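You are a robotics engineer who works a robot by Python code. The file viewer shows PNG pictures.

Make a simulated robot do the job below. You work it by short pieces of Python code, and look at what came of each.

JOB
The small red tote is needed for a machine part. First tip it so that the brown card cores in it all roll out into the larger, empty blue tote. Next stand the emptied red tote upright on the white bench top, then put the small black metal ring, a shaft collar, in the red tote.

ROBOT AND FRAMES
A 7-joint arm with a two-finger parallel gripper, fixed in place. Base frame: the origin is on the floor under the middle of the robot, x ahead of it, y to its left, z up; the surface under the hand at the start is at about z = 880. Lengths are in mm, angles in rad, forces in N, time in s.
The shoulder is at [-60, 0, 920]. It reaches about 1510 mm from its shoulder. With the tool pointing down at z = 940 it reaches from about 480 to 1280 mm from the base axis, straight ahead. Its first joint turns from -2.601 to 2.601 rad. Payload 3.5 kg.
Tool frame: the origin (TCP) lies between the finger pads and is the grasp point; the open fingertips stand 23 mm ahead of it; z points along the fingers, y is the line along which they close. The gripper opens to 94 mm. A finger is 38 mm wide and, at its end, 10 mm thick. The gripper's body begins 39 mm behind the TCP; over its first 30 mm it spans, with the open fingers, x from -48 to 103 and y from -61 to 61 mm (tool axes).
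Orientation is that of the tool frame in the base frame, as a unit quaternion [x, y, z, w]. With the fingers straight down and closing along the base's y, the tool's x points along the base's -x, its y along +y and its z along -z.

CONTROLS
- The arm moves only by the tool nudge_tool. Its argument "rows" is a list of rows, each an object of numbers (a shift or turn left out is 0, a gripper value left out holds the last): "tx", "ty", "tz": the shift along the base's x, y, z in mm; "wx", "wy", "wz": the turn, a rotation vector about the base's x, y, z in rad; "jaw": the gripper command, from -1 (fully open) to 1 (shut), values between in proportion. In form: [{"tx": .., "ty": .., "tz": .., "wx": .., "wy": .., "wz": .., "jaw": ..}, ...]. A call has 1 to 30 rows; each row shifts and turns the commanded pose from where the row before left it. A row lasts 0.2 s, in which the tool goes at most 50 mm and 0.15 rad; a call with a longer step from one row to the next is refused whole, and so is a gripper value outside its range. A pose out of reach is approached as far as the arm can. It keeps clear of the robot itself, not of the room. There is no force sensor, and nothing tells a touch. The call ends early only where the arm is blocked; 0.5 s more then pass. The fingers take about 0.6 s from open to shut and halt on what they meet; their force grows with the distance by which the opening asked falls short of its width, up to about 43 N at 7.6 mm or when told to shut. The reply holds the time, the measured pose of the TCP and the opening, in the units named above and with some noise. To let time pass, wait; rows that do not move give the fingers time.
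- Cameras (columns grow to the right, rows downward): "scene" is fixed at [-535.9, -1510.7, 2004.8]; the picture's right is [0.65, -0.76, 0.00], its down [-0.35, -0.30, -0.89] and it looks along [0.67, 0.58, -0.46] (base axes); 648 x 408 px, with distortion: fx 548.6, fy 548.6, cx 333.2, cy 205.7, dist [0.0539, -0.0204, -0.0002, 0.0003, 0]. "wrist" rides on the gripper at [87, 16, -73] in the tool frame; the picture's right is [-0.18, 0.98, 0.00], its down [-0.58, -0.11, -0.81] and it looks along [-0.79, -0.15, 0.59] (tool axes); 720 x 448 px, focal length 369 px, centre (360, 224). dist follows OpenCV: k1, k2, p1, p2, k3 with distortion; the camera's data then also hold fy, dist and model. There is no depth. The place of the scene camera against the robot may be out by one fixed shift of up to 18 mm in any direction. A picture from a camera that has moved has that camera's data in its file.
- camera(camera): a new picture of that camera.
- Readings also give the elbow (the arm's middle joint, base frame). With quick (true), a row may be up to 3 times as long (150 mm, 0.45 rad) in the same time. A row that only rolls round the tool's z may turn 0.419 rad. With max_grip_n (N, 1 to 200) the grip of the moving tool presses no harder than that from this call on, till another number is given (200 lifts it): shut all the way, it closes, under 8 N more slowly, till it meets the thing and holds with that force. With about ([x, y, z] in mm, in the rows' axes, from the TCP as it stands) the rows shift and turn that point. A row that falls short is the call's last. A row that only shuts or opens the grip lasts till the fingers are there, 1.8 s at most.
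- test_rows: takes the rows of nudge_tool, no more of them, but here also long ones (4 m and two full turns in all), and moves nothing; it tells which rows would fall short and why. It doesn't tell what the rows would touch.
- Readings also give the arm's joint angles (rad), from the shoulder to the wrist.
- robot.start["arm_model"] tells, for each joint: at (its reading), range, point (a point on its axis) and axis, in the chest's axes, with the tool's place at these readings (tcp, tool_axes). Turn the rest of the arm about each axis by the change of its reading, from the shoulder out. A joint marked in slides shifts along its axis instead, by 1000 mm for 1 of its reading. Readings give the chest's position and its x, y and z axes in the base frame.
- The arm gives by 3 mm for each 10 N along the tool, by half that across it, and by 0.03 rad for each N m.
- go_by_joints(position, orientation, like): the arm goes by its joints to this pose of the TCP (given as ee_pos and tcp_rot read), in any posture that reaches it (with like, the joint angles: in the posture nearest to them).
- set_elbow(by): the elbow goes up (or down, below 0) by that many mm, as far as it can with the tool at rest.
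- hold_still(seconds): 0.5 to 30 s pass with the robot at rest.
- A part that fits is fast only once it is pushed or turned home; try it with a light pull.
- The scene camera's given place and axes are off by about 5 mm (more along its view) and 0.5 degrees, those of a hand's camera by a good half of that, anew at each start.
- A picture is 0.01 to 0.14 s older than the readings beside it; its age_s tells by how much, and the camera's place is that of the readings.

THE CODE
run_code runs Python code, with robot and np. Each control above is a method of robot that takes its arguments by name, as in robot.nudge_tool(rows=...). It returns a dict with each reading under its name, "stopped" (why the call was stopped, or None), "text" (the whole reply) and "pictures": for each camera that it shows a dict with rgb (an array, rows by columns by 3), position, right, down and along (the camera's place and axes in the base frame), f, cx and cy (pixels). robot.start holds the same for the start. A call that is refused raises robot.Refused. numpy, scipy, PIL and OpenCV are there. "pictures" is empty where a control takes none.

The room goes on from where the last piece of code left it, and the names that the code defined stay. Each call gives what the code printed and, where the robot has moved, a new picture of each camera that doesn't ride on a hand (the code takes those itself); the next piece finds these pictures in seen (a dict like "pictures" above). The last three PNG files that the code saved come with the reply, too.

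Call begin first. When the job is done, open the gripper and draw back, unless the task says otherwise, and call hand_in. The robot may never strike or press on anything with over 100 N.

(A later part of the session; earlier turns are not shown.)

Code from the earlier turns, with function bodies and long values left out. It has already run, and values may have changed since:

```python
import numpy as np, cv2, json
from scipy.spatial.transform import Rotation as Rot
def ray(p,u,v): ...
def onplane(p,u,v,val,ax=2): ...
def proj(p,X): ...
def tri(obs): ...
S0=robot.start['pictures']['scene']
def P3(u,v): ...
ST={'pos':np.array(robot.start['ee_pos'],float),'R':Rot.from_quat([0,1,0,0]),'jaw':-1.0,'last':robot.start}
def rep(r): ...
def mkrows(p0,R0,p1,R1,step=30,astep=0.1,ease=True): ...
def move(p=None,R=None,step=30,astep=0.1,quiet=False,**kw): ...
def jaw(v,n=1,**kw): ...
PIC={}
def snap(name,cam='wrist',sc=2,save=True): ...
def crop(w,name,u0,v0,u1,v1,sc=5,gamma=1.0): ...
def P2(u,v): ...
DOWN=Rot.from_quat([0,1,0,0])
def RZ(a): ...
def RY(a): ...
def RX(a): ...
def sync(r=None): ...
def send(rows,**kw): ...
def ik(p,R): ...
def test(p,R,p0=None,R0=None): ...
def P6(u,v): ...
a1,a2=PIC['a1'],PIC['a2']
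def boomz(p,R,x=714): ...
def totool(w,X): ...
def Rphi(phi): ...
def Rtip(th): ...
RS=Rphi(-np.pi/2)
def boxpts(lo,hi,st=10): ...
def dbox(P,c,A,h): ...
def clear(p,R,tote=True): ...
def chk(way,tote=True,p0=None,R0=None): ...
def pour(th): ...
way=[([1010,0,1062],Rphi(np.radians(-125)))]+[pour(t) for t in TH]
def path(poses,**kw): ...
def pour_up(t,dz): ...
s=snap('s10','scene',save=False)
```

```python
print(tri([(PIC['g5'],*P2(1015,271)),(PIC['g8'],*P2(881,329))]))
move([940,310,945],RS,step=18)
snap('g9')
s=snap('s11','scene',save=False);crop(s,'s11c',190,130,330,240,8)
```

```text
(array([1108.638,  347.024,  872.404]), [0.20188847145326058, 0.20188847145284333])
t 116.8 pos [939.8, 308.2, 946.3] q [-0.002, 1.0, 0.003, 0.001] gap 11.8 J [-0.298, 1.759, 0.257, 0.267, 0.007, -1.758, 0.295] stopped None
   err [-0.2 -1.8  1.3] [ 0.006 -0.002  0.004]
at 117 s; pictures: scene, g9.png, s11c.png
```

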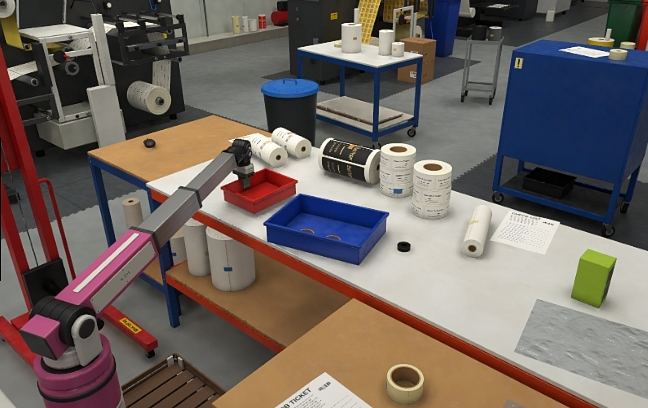

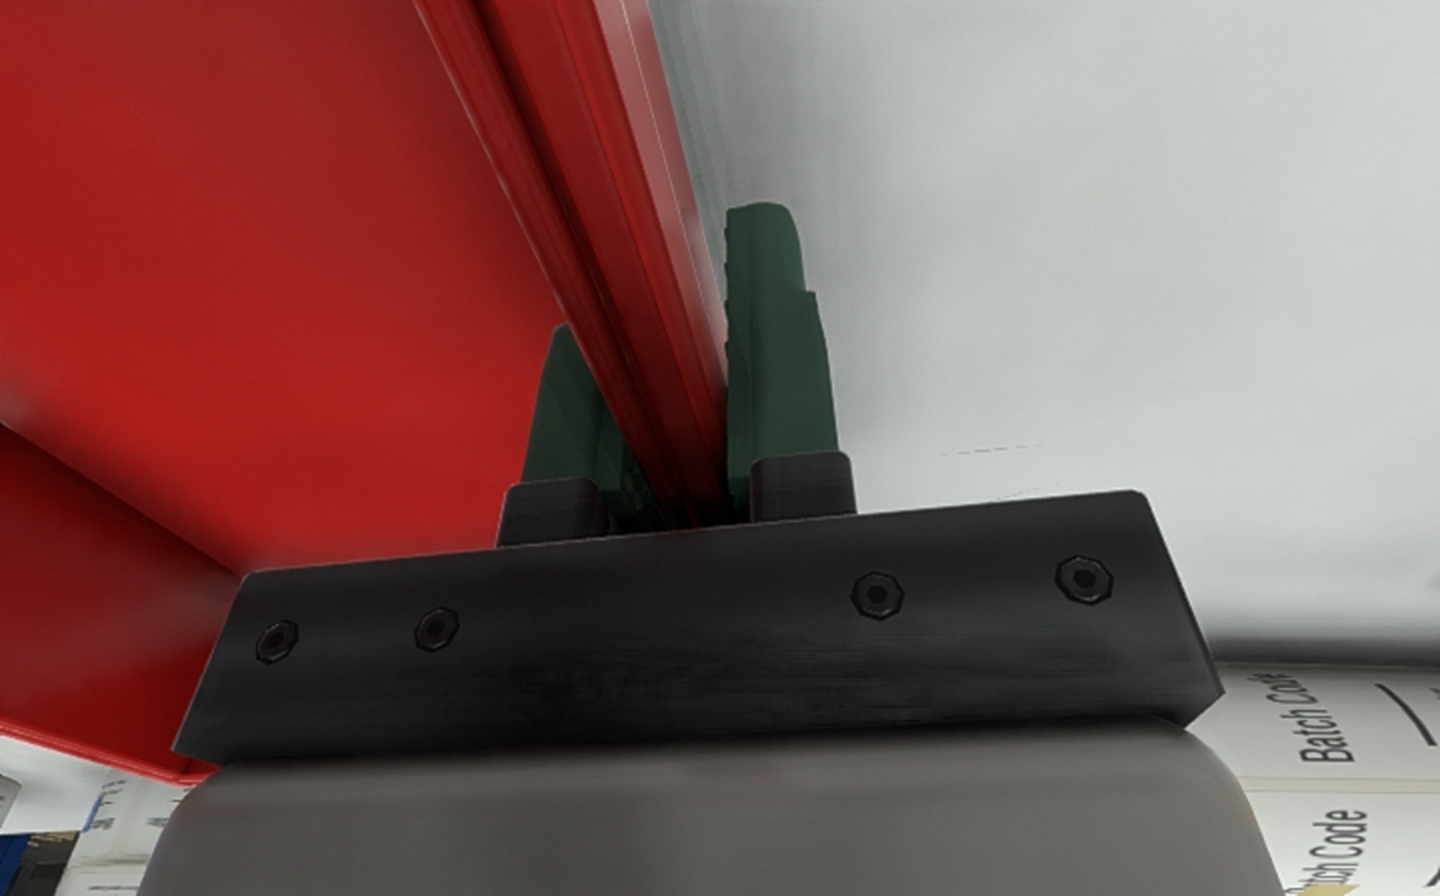

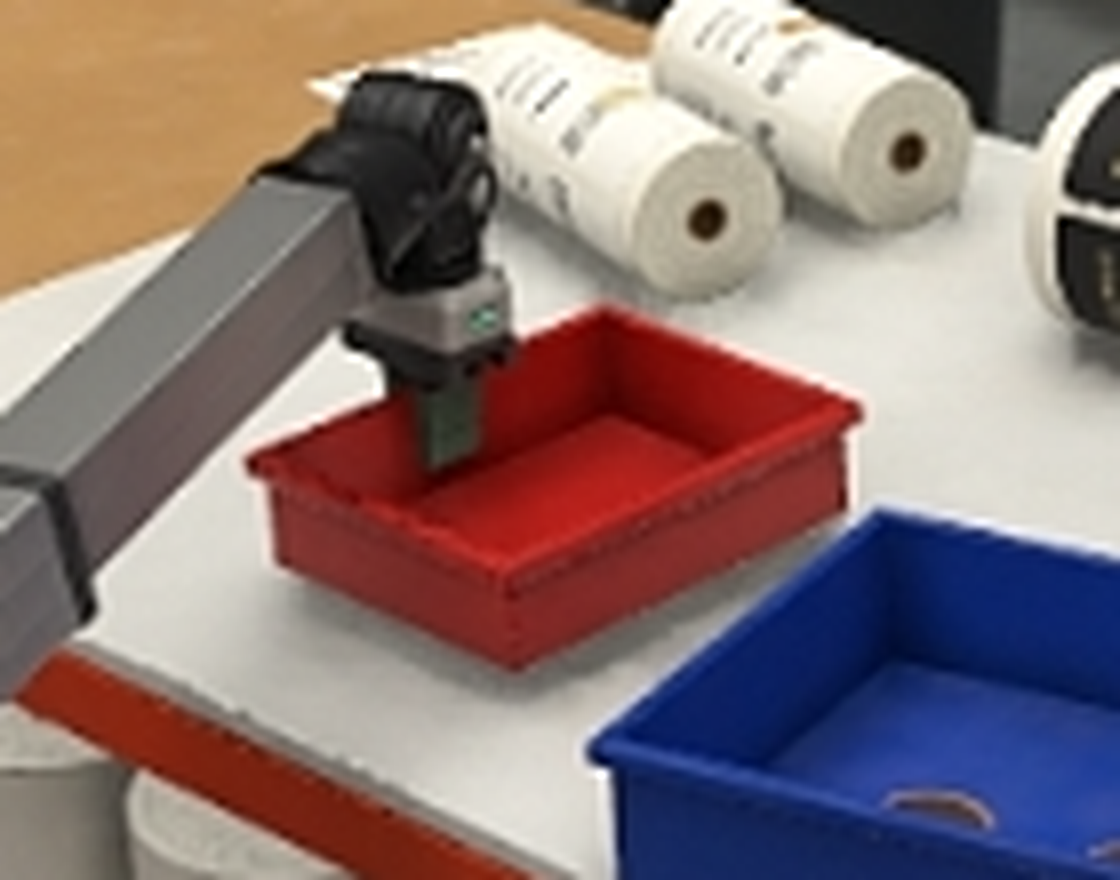

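```python
for z in (936,933,930,927,924):
    r=move([940,310,z],RS,step=5,quiet=True)
    e=(Rot.from_quat(r['tcp_rot'])*RS.inv()).as_rotvec()
    print(z,r['ee_pos'],e,r['finger_gap'],r['joint angles'])
    if r['ee_pos'][2]-z>2.5: break
snap('g10')
s=snap('s12','scene',save=False);crop(s,'s12c',190,130,330,240,8)
```

```text
936 [940.4, 309.5, 936.0] [ 0.006 -0.002  0.004] 11.8 [-0.298, 1.749, 0.257, 0.267, 0.007, -1.747, 0.295]
933 [941.0, 309.1, 932.5] [0.006 0.    0.004] 11.8 [-0.298, 1.747, 0.257, 0.267, 0.007, -1.745, 0.295]
930 [940.4, 308.2, 929.4] [0.006 0.    0.004] 11.8 [-0.298, 1.744, 0.255, 0.267, 0.007, -1.742, 0.295]
927 [938.3, 308.3, 927.2] [0.002 0.006 0.006] 11.8 [-0.298, 1.742, 0.255, 0.267, 0.002, -1.745, 0.295]
924 [940.4, 308.4, 926.4] [-0.006  0.006  0.004] 11.8 [-0.298, 1.74, 0.257, 0.267, -0.003, -1.747, 0.295]
at 120 s; pictures: scene, g10.png, s12c.png
```

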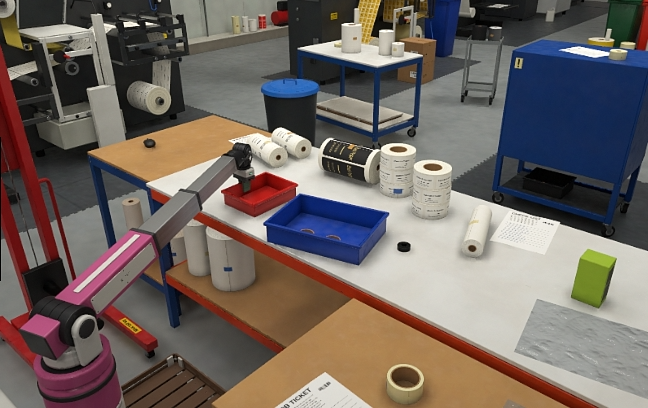

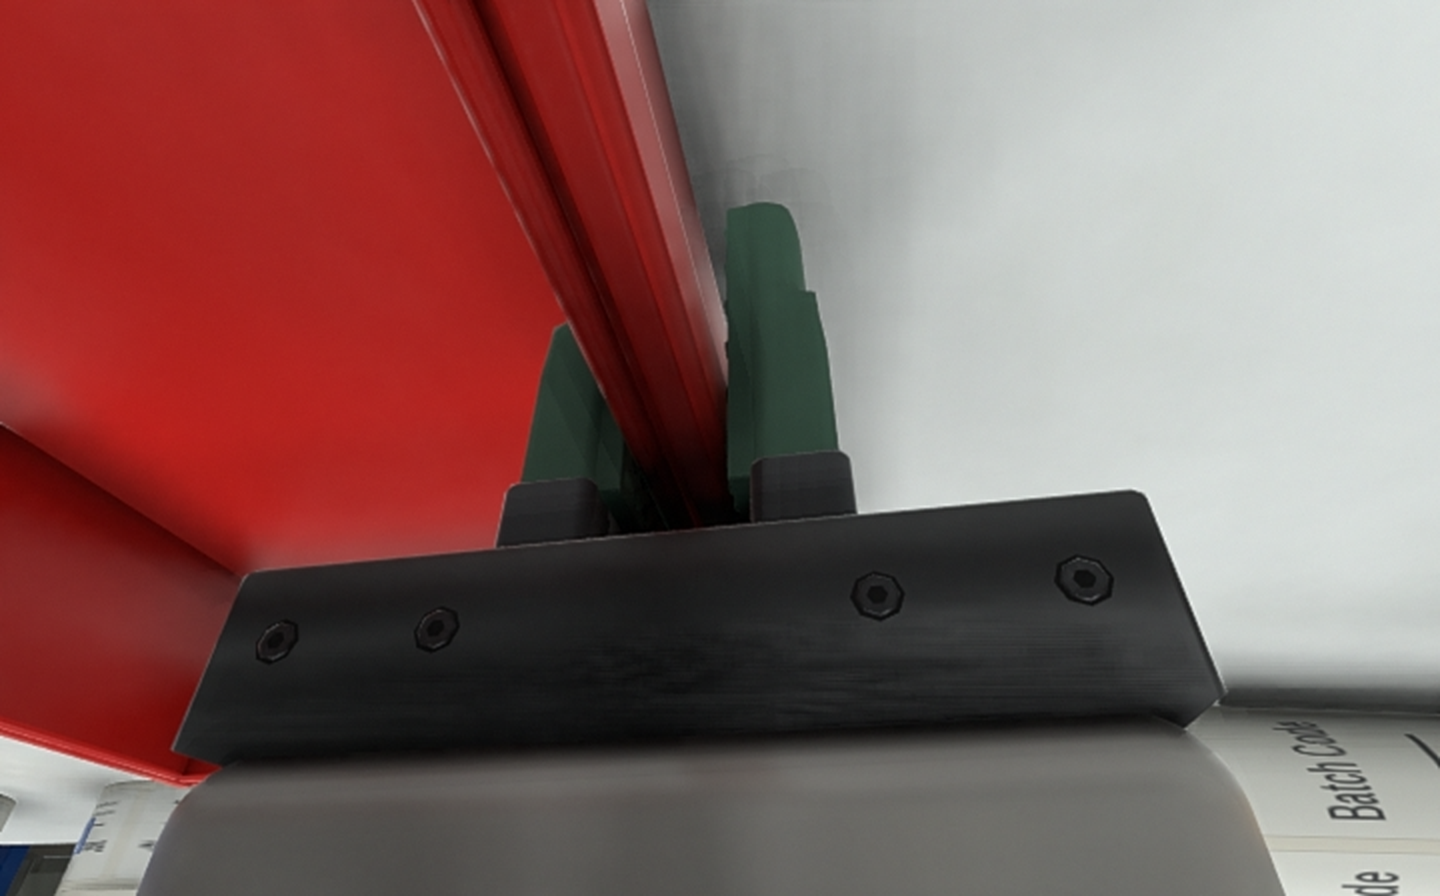

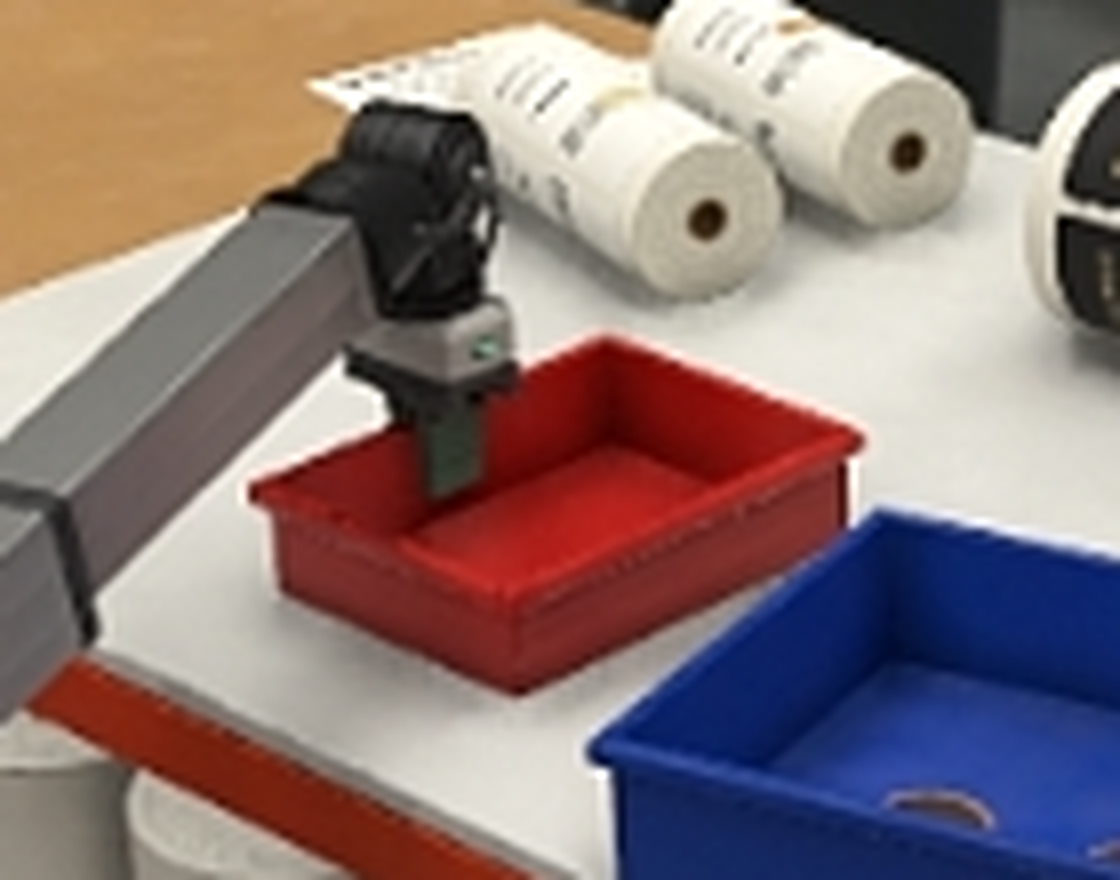

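```python
move([940,309,926],RS,quiet=True)
jaw(0.6);jaw(0.0)
move([940,309,1030],RS,step=15)
jaw(-1)
RC=RZ(np.radians(104.6))*DOWN
way=[([960,150,1070],RZ(np.radians(50))*DOWN),([930,-400,1075],RC),([1045,-640,1030],RC)]
rows=chk(way,tote=False);print(robot.test_rows(rows=rows)['text'])
move(*way[0],step=35,astep=0.12)
move(*way[1],step=35,astep=0.12)
snap('h1')
move(*way[2],step=35)
snap('h2')
```

```text
t 121.6 pos [940.7, 307.4, 926.1] q [-0.002, 1.0, 0.001, 0.001] gap 18.5 J [-0.297, 1.74, 0.255, 0.267, 0.002, -1.738, 0.293] stopped None
t 122.3 pos [940.4, 307.2, 925.9] q [-0.002, 1.0, 0.0, 0.001] gap 46.6 J [-0.297, 1.74, 0.255, 0.265, 0.0, -1.738, 0.293] stopped None
t 124.8 pos [940.1, 307.3, 1030.0] q [-0.002, 1.0, 0.0, 0.001] gap 46.6 J [-0.298, 1.834, 0.267, 0.278, 0.0, -1.834, 0.293] stopped None
   err [ 0.1 -1.7  0. ] [ 0.    -0.002  0.004]
t 125.6 pos [940.1, 306.9, 1029.6] q [-0.003, 1.0, 0.001, 0.0] gap 93.6 J [-0.297, 1.834, 0.267, 0.278, 0.003, -1.834, 0.293] stopped None
[ 960.  150. 1070.] {} q5,6,7 end [-0.    -1.873 -0.727] q6min -1.87
[ 930. -400. 1075.] {} q5,6,7 end [ 0.    -1.868 -2.209] q6min -1.88
[1045. -640. 1030.] {} q5,6,7 end [-0.    -1.788 -2.35 ] q6min -1.87
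every row is in reach
t 128.2 pos [960.2, 147.5, 1070.9] q [-0.425, 0.905, 0.004, 0.0] gap 93.6 J [-0.141, 1.874, 0.265, 0.276, 0.009, -1.878, -0.733] stopped None
   err [ 0.2 -2.5  0.9] [0.007 0.003 0.005]
t 133.1 pos [930.4, -402.5, 1074.5] q [0.793, -0.61, -0.003, 0.0] gap 93.6 J [0.386, 1.868, 0.284, 0.293, 0.0, -1.876, -2.218] stopped None
   err [ 0.4 -2.5 -0.5] [0.004 0.005 0.005]
t 136.3 pos [1043.8, -643.2, 1030.1] q [0.793, -0.61, -0.003, 0.0] gap 93.6 J [0.527, 1.789, 0.38, 0.389, 0.0, -1.796, -2.36] stopped None
   err [-1.2 -3.2  0.1] [0.004 0.005 0.005]
at 136 s; pictures: scene, h1.png, h2.png
```

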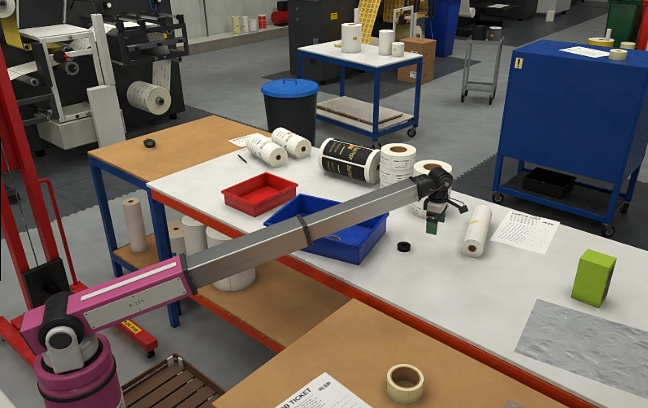

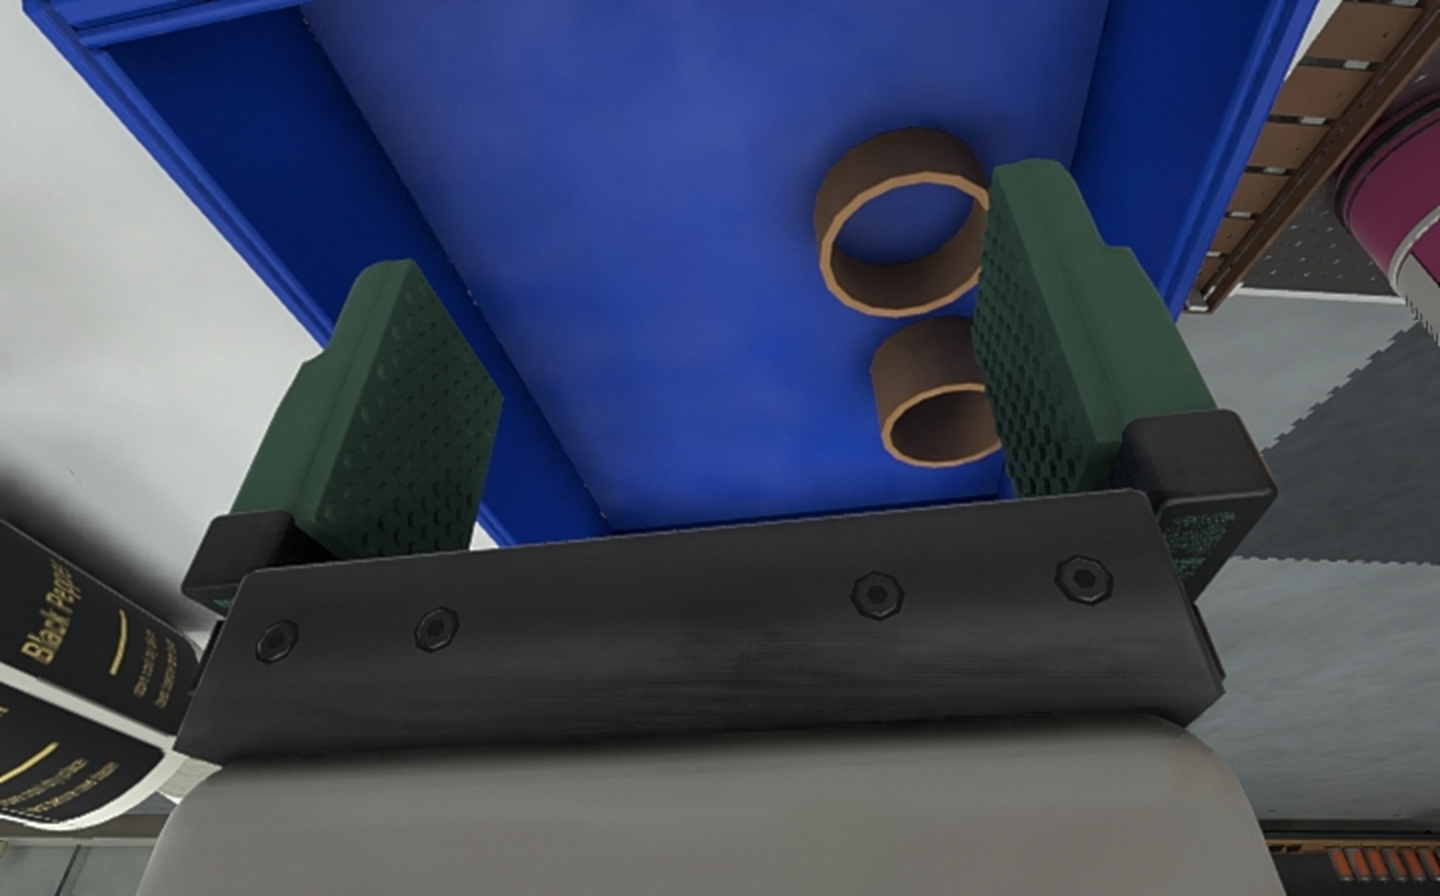

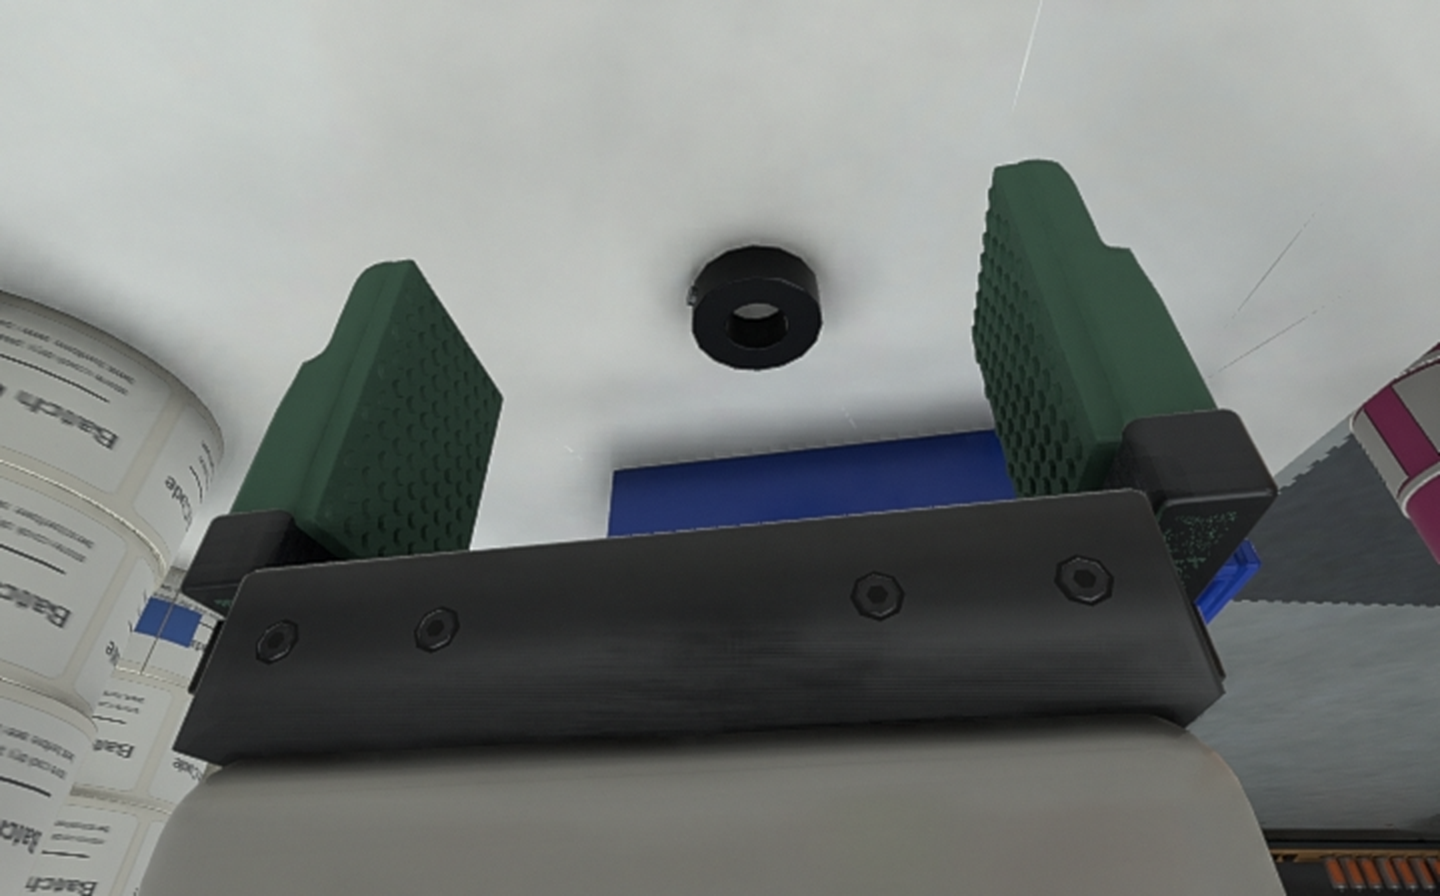

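```python
h2=PIC['h2']
C,res=tri([(a2,*P2(777,281)),(h2,*P2(757,324))]);print(C,res)
print([onplane(h2,*P2(u,v),C[2]) for u,v in [(692,324),(822,320),(757,370),(757,279)]])
print('screw',onplane(h2,*P2(690,296),C[2]-9)-C, onplane(a2,*P2(824,272),C[2]-9)-C)
print('bottom',onplane(h2,*P2(757,245),880))
RK=RZ(np.radians(122))*DOWN
Gc=np.array([C[0],C[1],907.])
rows=chk([(Gc+[0,0,110],RK),(Gc,RK)],tote=False);print(robot.test_rows(rows=rows)['text'])
move(Gc+[0,0,110],RK,step=25)
move(Gc+[0,0,40],RK,step=15)
snap('h3')
print(proj(PIC['h3'],C)*2)
```

```text
[1017.287 -527.107  893.32 ] [2.3178635960890897, 2.317863596089113]
[array([1045.151, -525.463,  893.32 ]), array([ 994.464, -531.155,  893.32 ]), array([1016.513, -500.511,  893.32 ]), array([1022.279, -550.008,  893.32 ])]
screw [29.078 -4.681 -9.   ] [24.861 -6.293 -9.   ]
bottom [1022.362 -554.844  880.   ]
[1017.287 -527.107 1017.   ] {} q5,6,7 end [-0.    -1.791 -2.584] q6min -1.79
[1017.287 -527.107  907.   ] {'hand-bench': 66, 'hand-blue': 38, 'boom-blue': 18} q5,6,7 end [ 0.    -1.703 -2.584] q6min -1.79
every row is in reach
t 138.3 pos [1016.2, -529.0, 1016.2] q [0.876, -0.483, -0.001, 0.003] gap 93.6 J [0.456, 1.792, 0.34, 0.349, -0.009, -1.794, -2.592] stopped None
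   err [-1.087 -1.893 -0.8  ] [-0.004  0.005  0.005]
t 140.2 pos [1015.7, -528.9, 946.2] q [0.876, -0.483, -0.001, 0.003] gap 93.6 J [0.456, 1.735, 0.335, 0.342, -0.007, -1.738, -2.592] stopped None
   err [-1.587 -1.793 -0.8  ] [-0.004  0.005  0.005]
[[713.396 212.054]]
at 140 s; pictures: scene, h3.png
```

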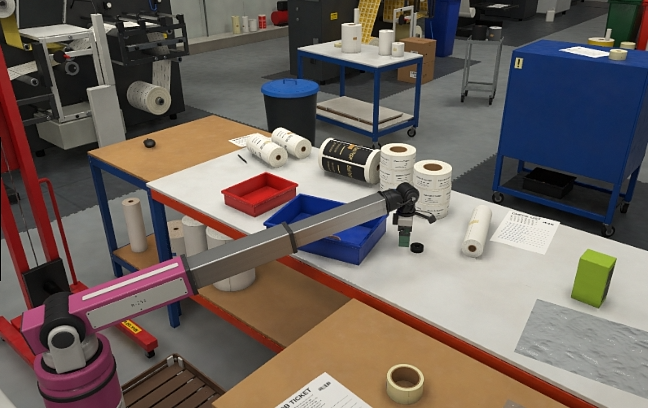

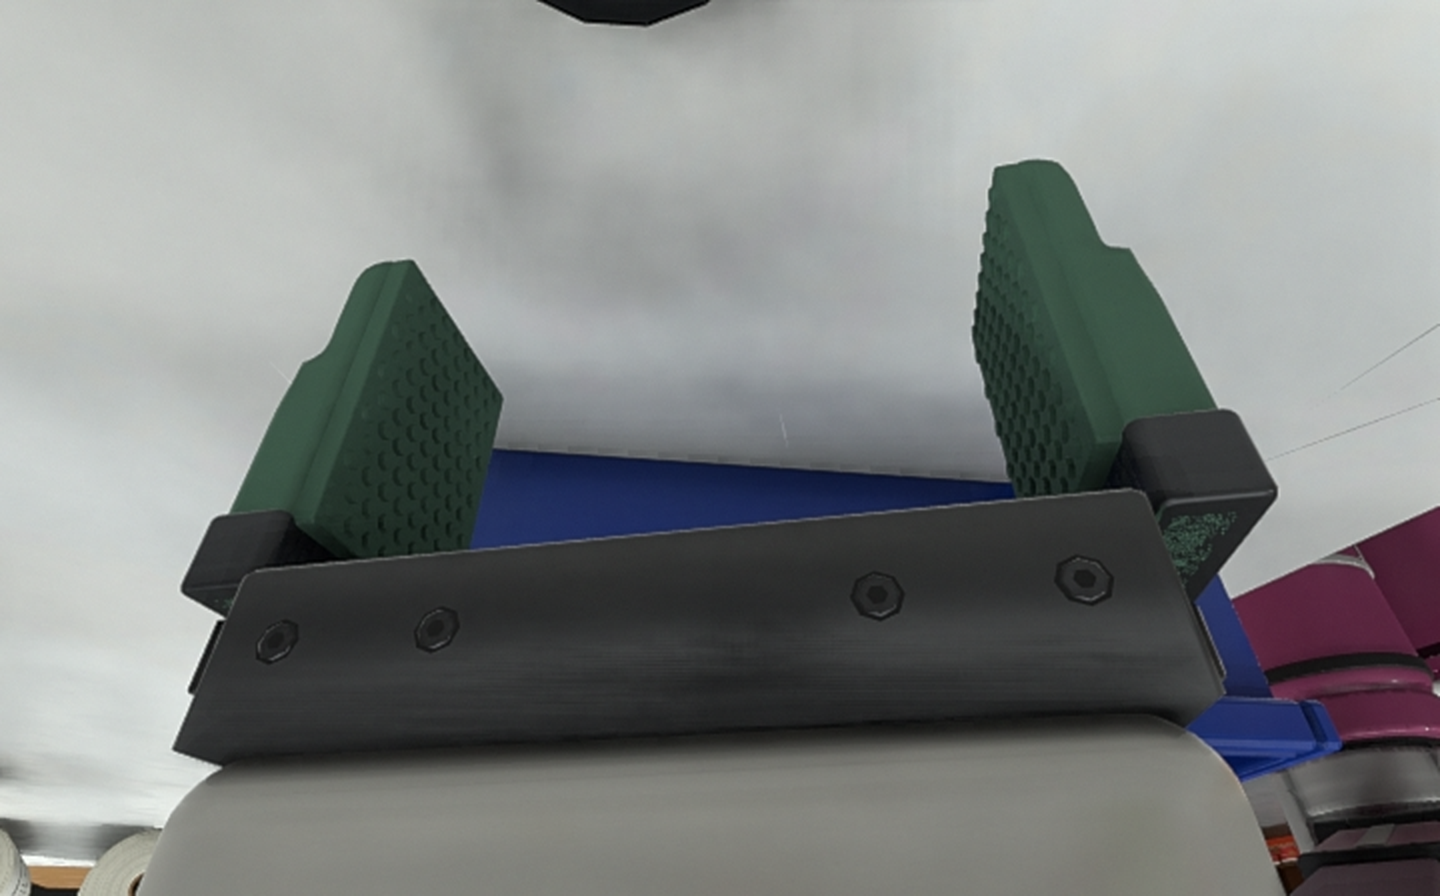

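```python
s=seen['scene'];print(onplane(s,417,247.5,890),onplane(S0,404,246.3,890))
crop(s,'s13c',350,170,470,280,8)
Cn=onplane(s,417,247.5,890)-onplane(S0,404,246.3,890)+C
print(Cn)
tx=RK.apply([1,0,0])
move(Gc+[0,0,90],RK,step=20)
move(np.r_[Cn[:2],1000]+80*tx,RK,step=25)
snap('h4')
robot.hold_still(seconds=2)
snap('h5')
print(proj(PIC['h5'],Cn)*2)
```

```text
[1050.19  -567.071  890.   ] [1024.652 -524.146  890.   ]
[1042.826 -570.032  893.32 ]
t 141.7 pos [1017.4, -530.6, 997.3] q [0.876, -0.483, -0.001, 0.003] gap 93.6 J [0.456, 1.777, 0.339, 0.347, -0.007, -1.778, -2.592] stopped None
   err [ 0.113 -3.493  0.3  ] [-0.004  0.005  0.005]
t 143.9 pos [1085.1, -640.1, 999.6] q [0.876, -0.483, -0.002, 0.002] gap 93.6 J [0.508, 1.761, 0.394, 0.401, -0.007, -1.763, -2.644] stopped None
   err [-0.12  -2.224 -0.4  ] [-0.002  0.005  0.005]
[[755.704 314.53 ]]
at 146 s; pictures: scene, s13c.png, h4.png, h5.png
```

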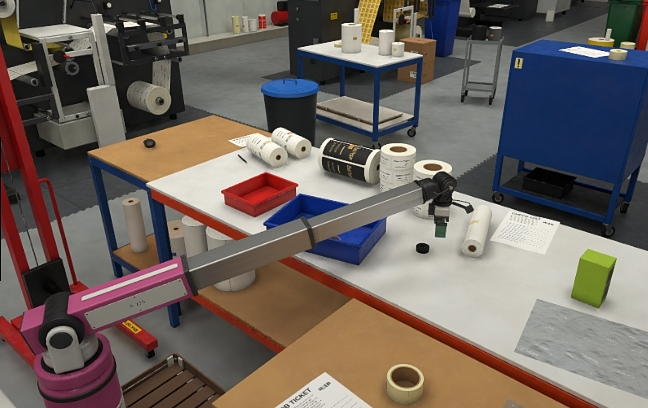

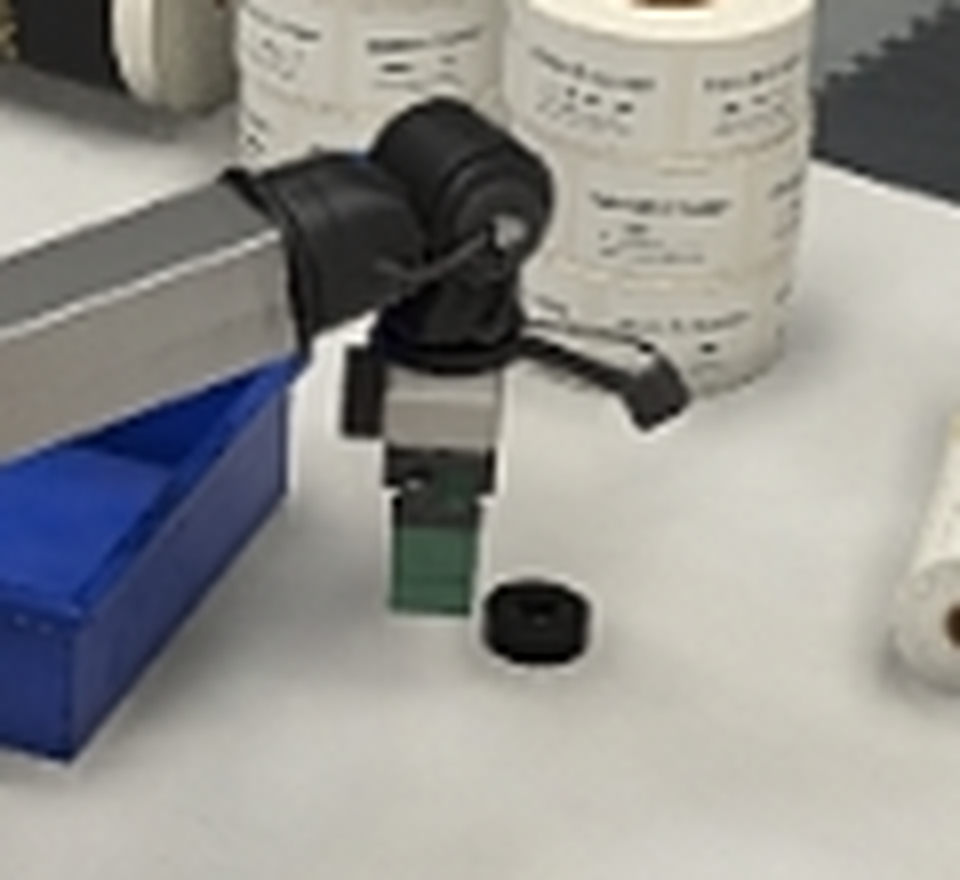

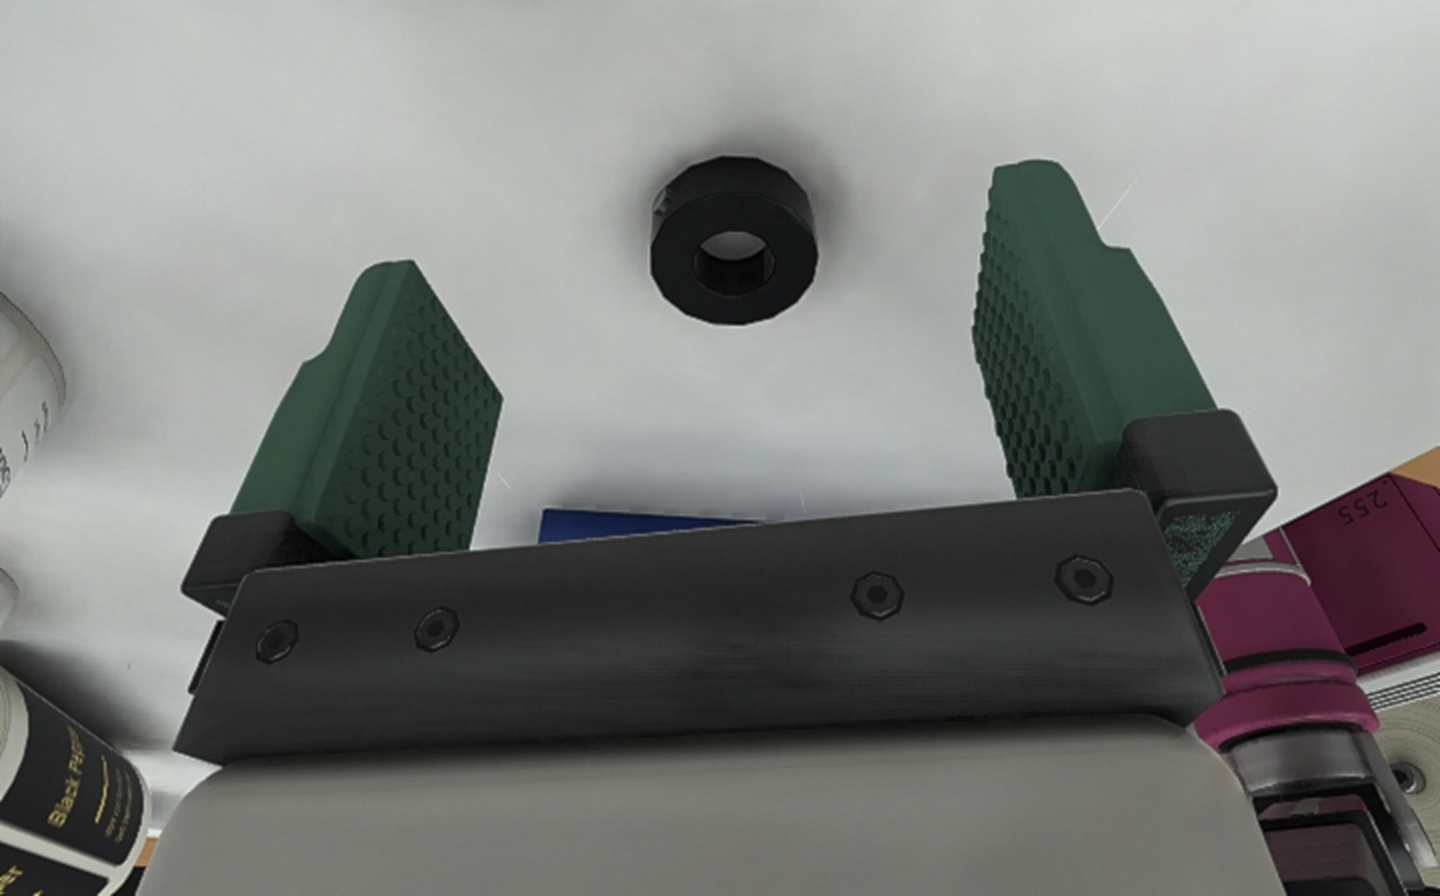

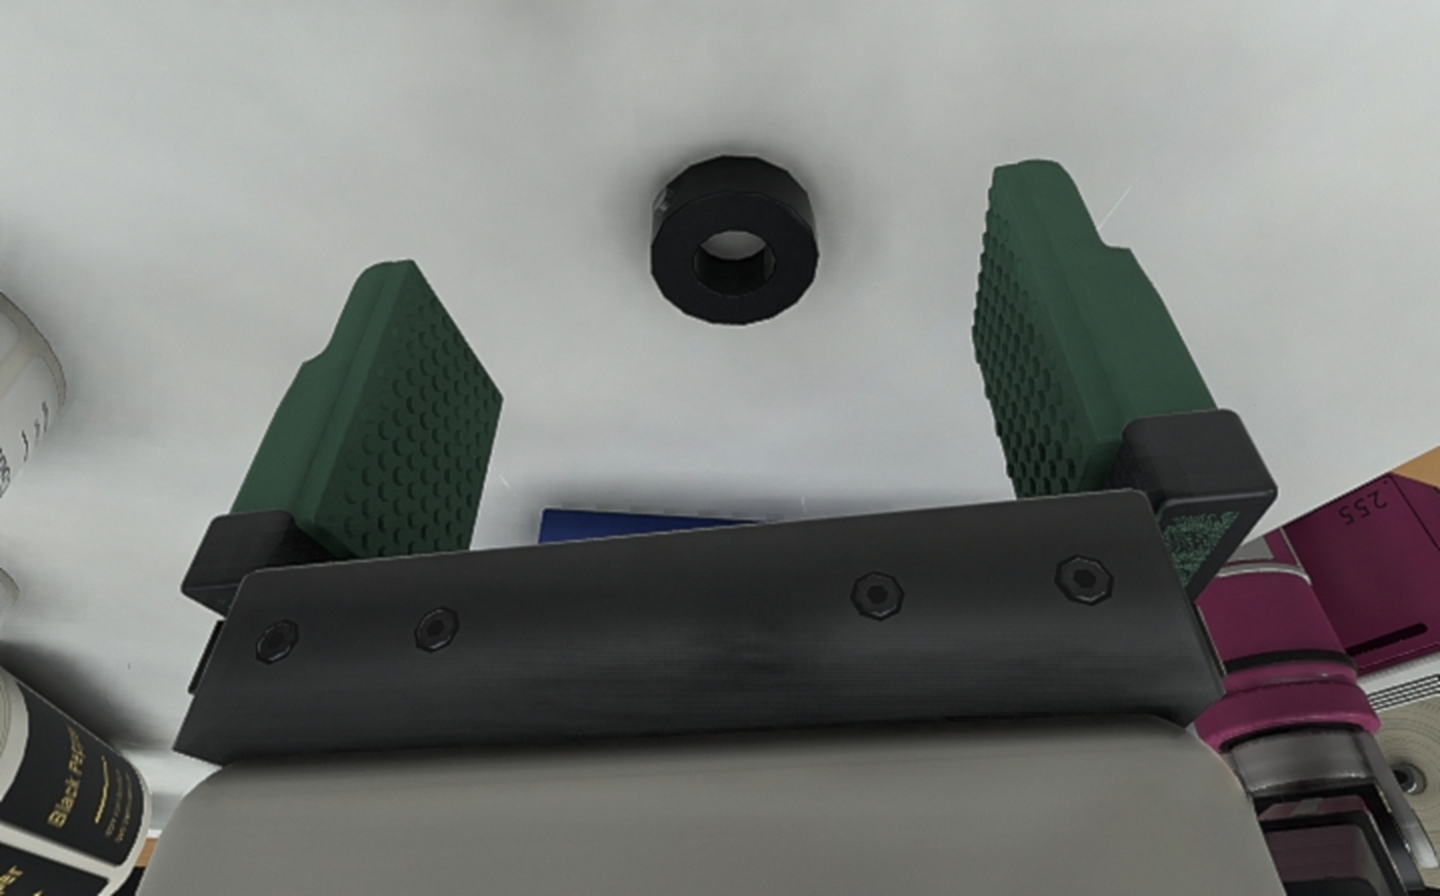

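```python
h5=PIC['h5']
for z in (893,896,899):
    pts=np.array([onplane(h5,*P2(u,v),z) for u,v in [(651,258),(819,254),(735,325),(735,193)]])
    print(z,onplane(h5,*P2(735,263),z),np.linalg.norm(pts[0]-pts[1]),pts[3])
print('bottom',onplane(h5,*P2(735,155),880))
Cn=onplane(h5,*P2(735,263),897)
move(np.r_[Cn[:2],950]+20*tx,RK,step=18)
snap('h6')
print(proj(PIC['h6'],Cn)*2)
```

```text
893 [1057.564 -587.216  893.   ] 51.09131640794369 [1067.048 -609.978  893.   ]
896 [1058.567 -589.481  896.   ] 50.240267272886186 [1067.894 -611.864  896.   ]
899 [1059.571 -591.746  899.   ] 49.3892181378289 [1068.739 -613.75   899.   ]
bottom [1068.192 -613.343  880.   ]
t 147.5 pos [1068.7, -610.1, 949.2] q [0.876, -0.483, -0.001, 0.003] gap 93.6 J [0.494, 1.728, 0.375, 0.384, -0.007, -1.73, -2.63] stopped None
   err [-0.8   -2.903 -0.8  ] [-0.004  0.005  0.005]
[[729.9   295.164]]
at 148 s; pictures: scene, h6.png
```

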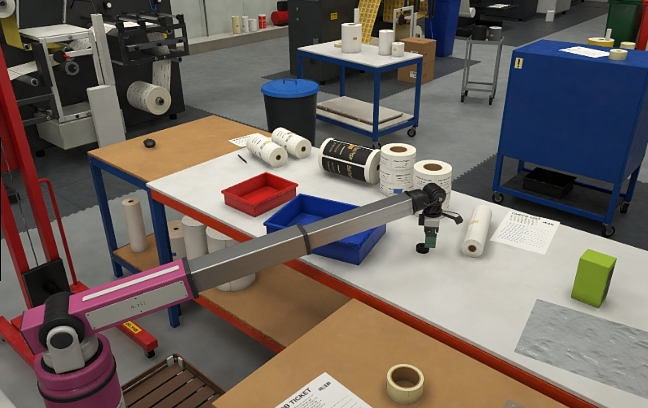

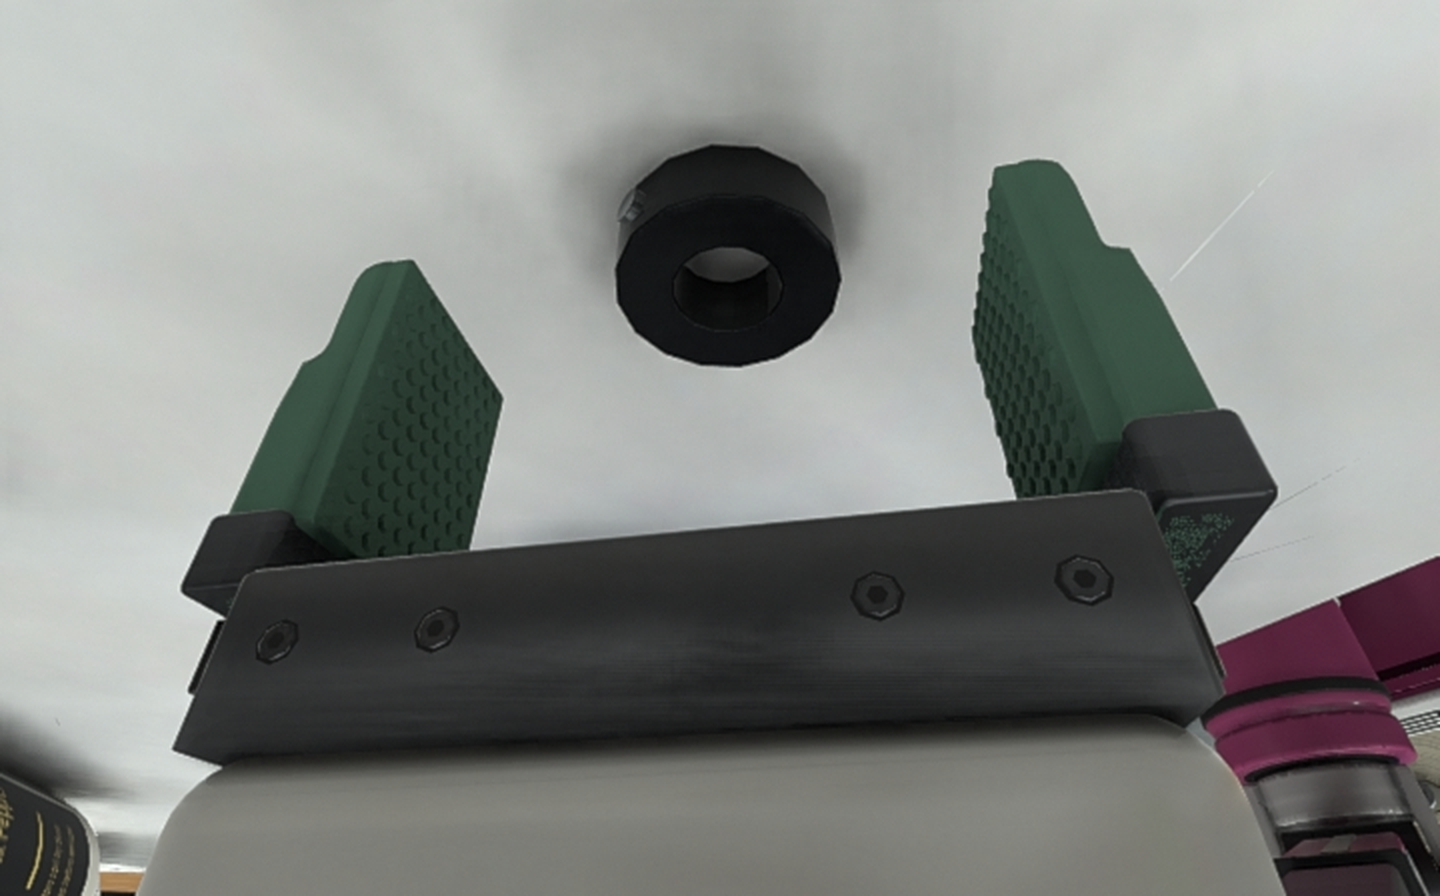

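```python
h6=PIC['h6']
Cn=onplane(h6,*P2(728,289),898);print(Cn)
off=np.array([0.8,2.5,0.6])
Gc=np.r_[Cn[:2],906.5]+off
chk([(Gc,RK)],tote=False)
move(Gc+[0,0,25],RK,step=12)
move(Gc,RK,step=7)
w=snap('h7')
print(proj(w,Cn)*2)
s=snap('s14','scene',save=False);crop(s,'s14c',300,170,470,290,7)
```

```text
[1060.482 -592.647  898.   ]
[1061.282 -590.147  907.1  ] {'hand-bench': 66, 'boom-blue': 14} q5,6,7 end [ 0.    -1.696 -2.613] q6min -1.73
t 149.2 pos [1060.7, -592.3, 932.2] q [0.876, -0.483, -0.001, 0.003] gap 93.6 J [0.485, 1.716, 0.367, 0.374, -0.007, -1.717, -2.62] stopped None
   err [-0.582 -2.153  0.1  ] [-0.004  0.005  0.005]
t 151.0 pos [1062.0, -592.3, 905.9] q [0.876, -0.483, -0.001, 0.003] gap 93.6 J [0.485, 1.696, 0.365, 0.374, -0.007, -1.698, -2.62] stopped None
   err [ 0.718 -2.153 -1.2  ] [-0.004  0.005  0.005]
[[724.112 368.577]]
at 151 s; pictures: scene, h7.png, s14c.png
```

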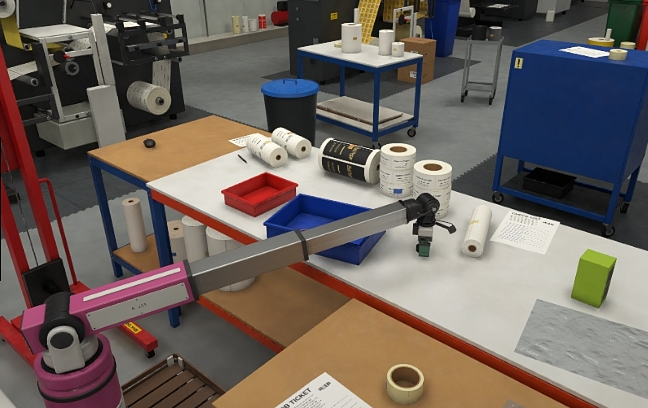

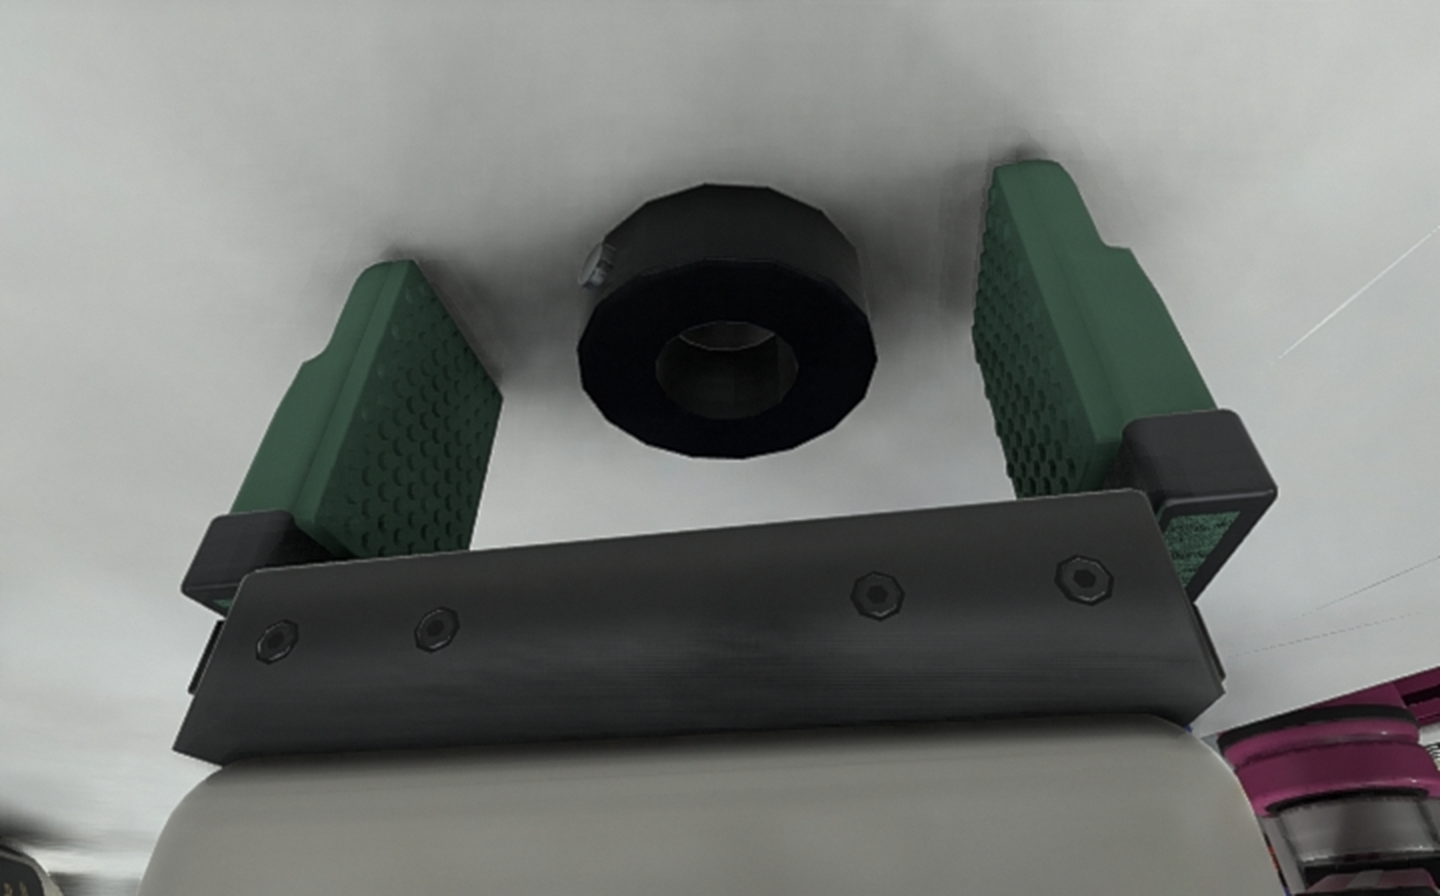

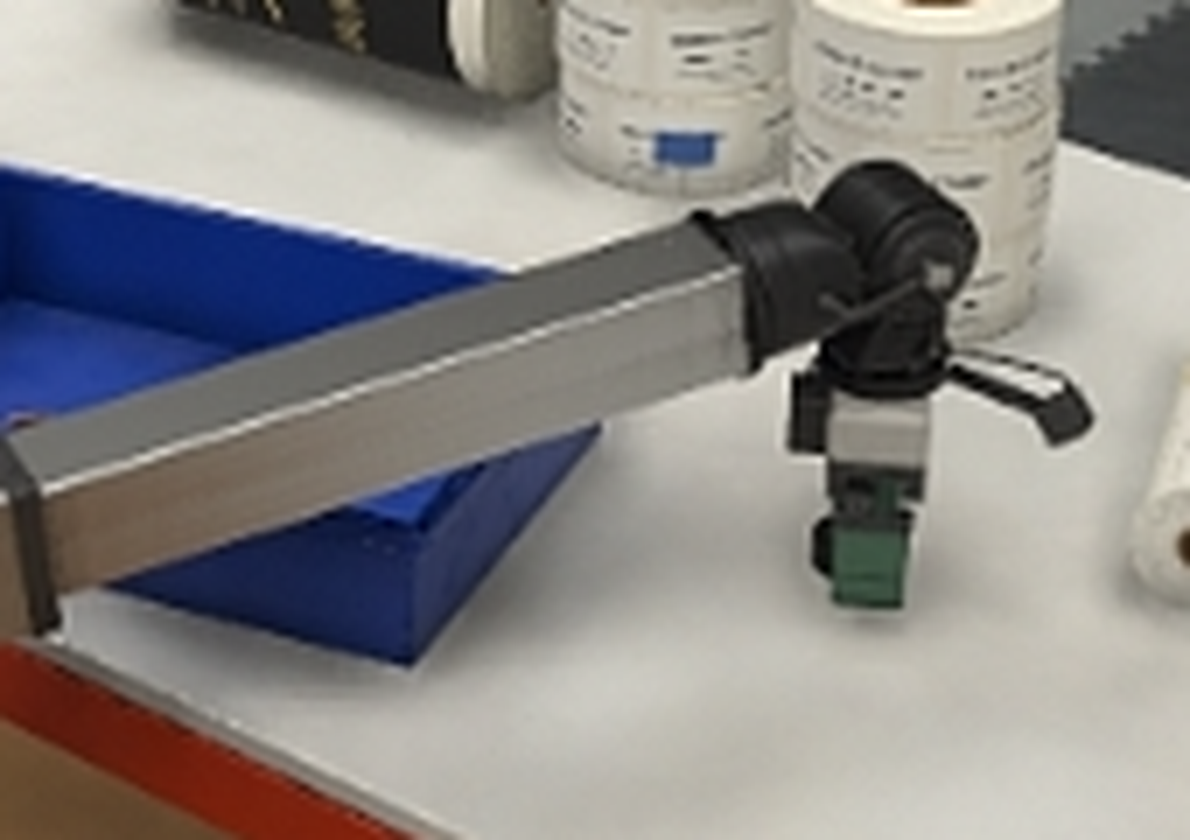

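```python
jaw(-0.3);jaw(1.0)
move(Gc+[0,0,30],RK,step=8)
move(Gc+[0,0,140],RK,step=22)
snap('h8')
```

```text
t 151.7 pos [1062.1, -592.3, 905.8] q [0.876, -0.483, -0.002, 0.002] gap 61.6 J [0.485, 1.696, 0.367, 0.374, -0.007, -1.698, -2.62] stopped None
t 152.7 pos [1061.9, -592.1, 905.7] q [0.876, -0.483, -0.002, 0.002] gap 50.8 J [0.485, 1.696, 0.365, 0.374, -0.007, -1.7, -2.62] stopped None
t 154.4 pos [1061.0, -592.1, 936.0] q [0.876, -0.482, -0.003, 0.002] gap 50.8 J [0.485, 1.719, 0.368, 0.375, -0.007, -1.723, -2.62] stopped None
   err [-0.282 -1.953 -1.1  ] [-0.001  0.007  0.006]
t 156.5 pos [1061.7, -593.4, 1046.5] q [0.876, -0.482, -0.003, 0.002] gap 50.8 J [0.485, 1.803, 0.379, 0.386, -0.007, -1.806, -2.621] stopped None
   err [ 0.418 -3.253 -0.6  ] [-0.001  0.007  0.006]
at 157 s; pictures: scene, h8.png
```

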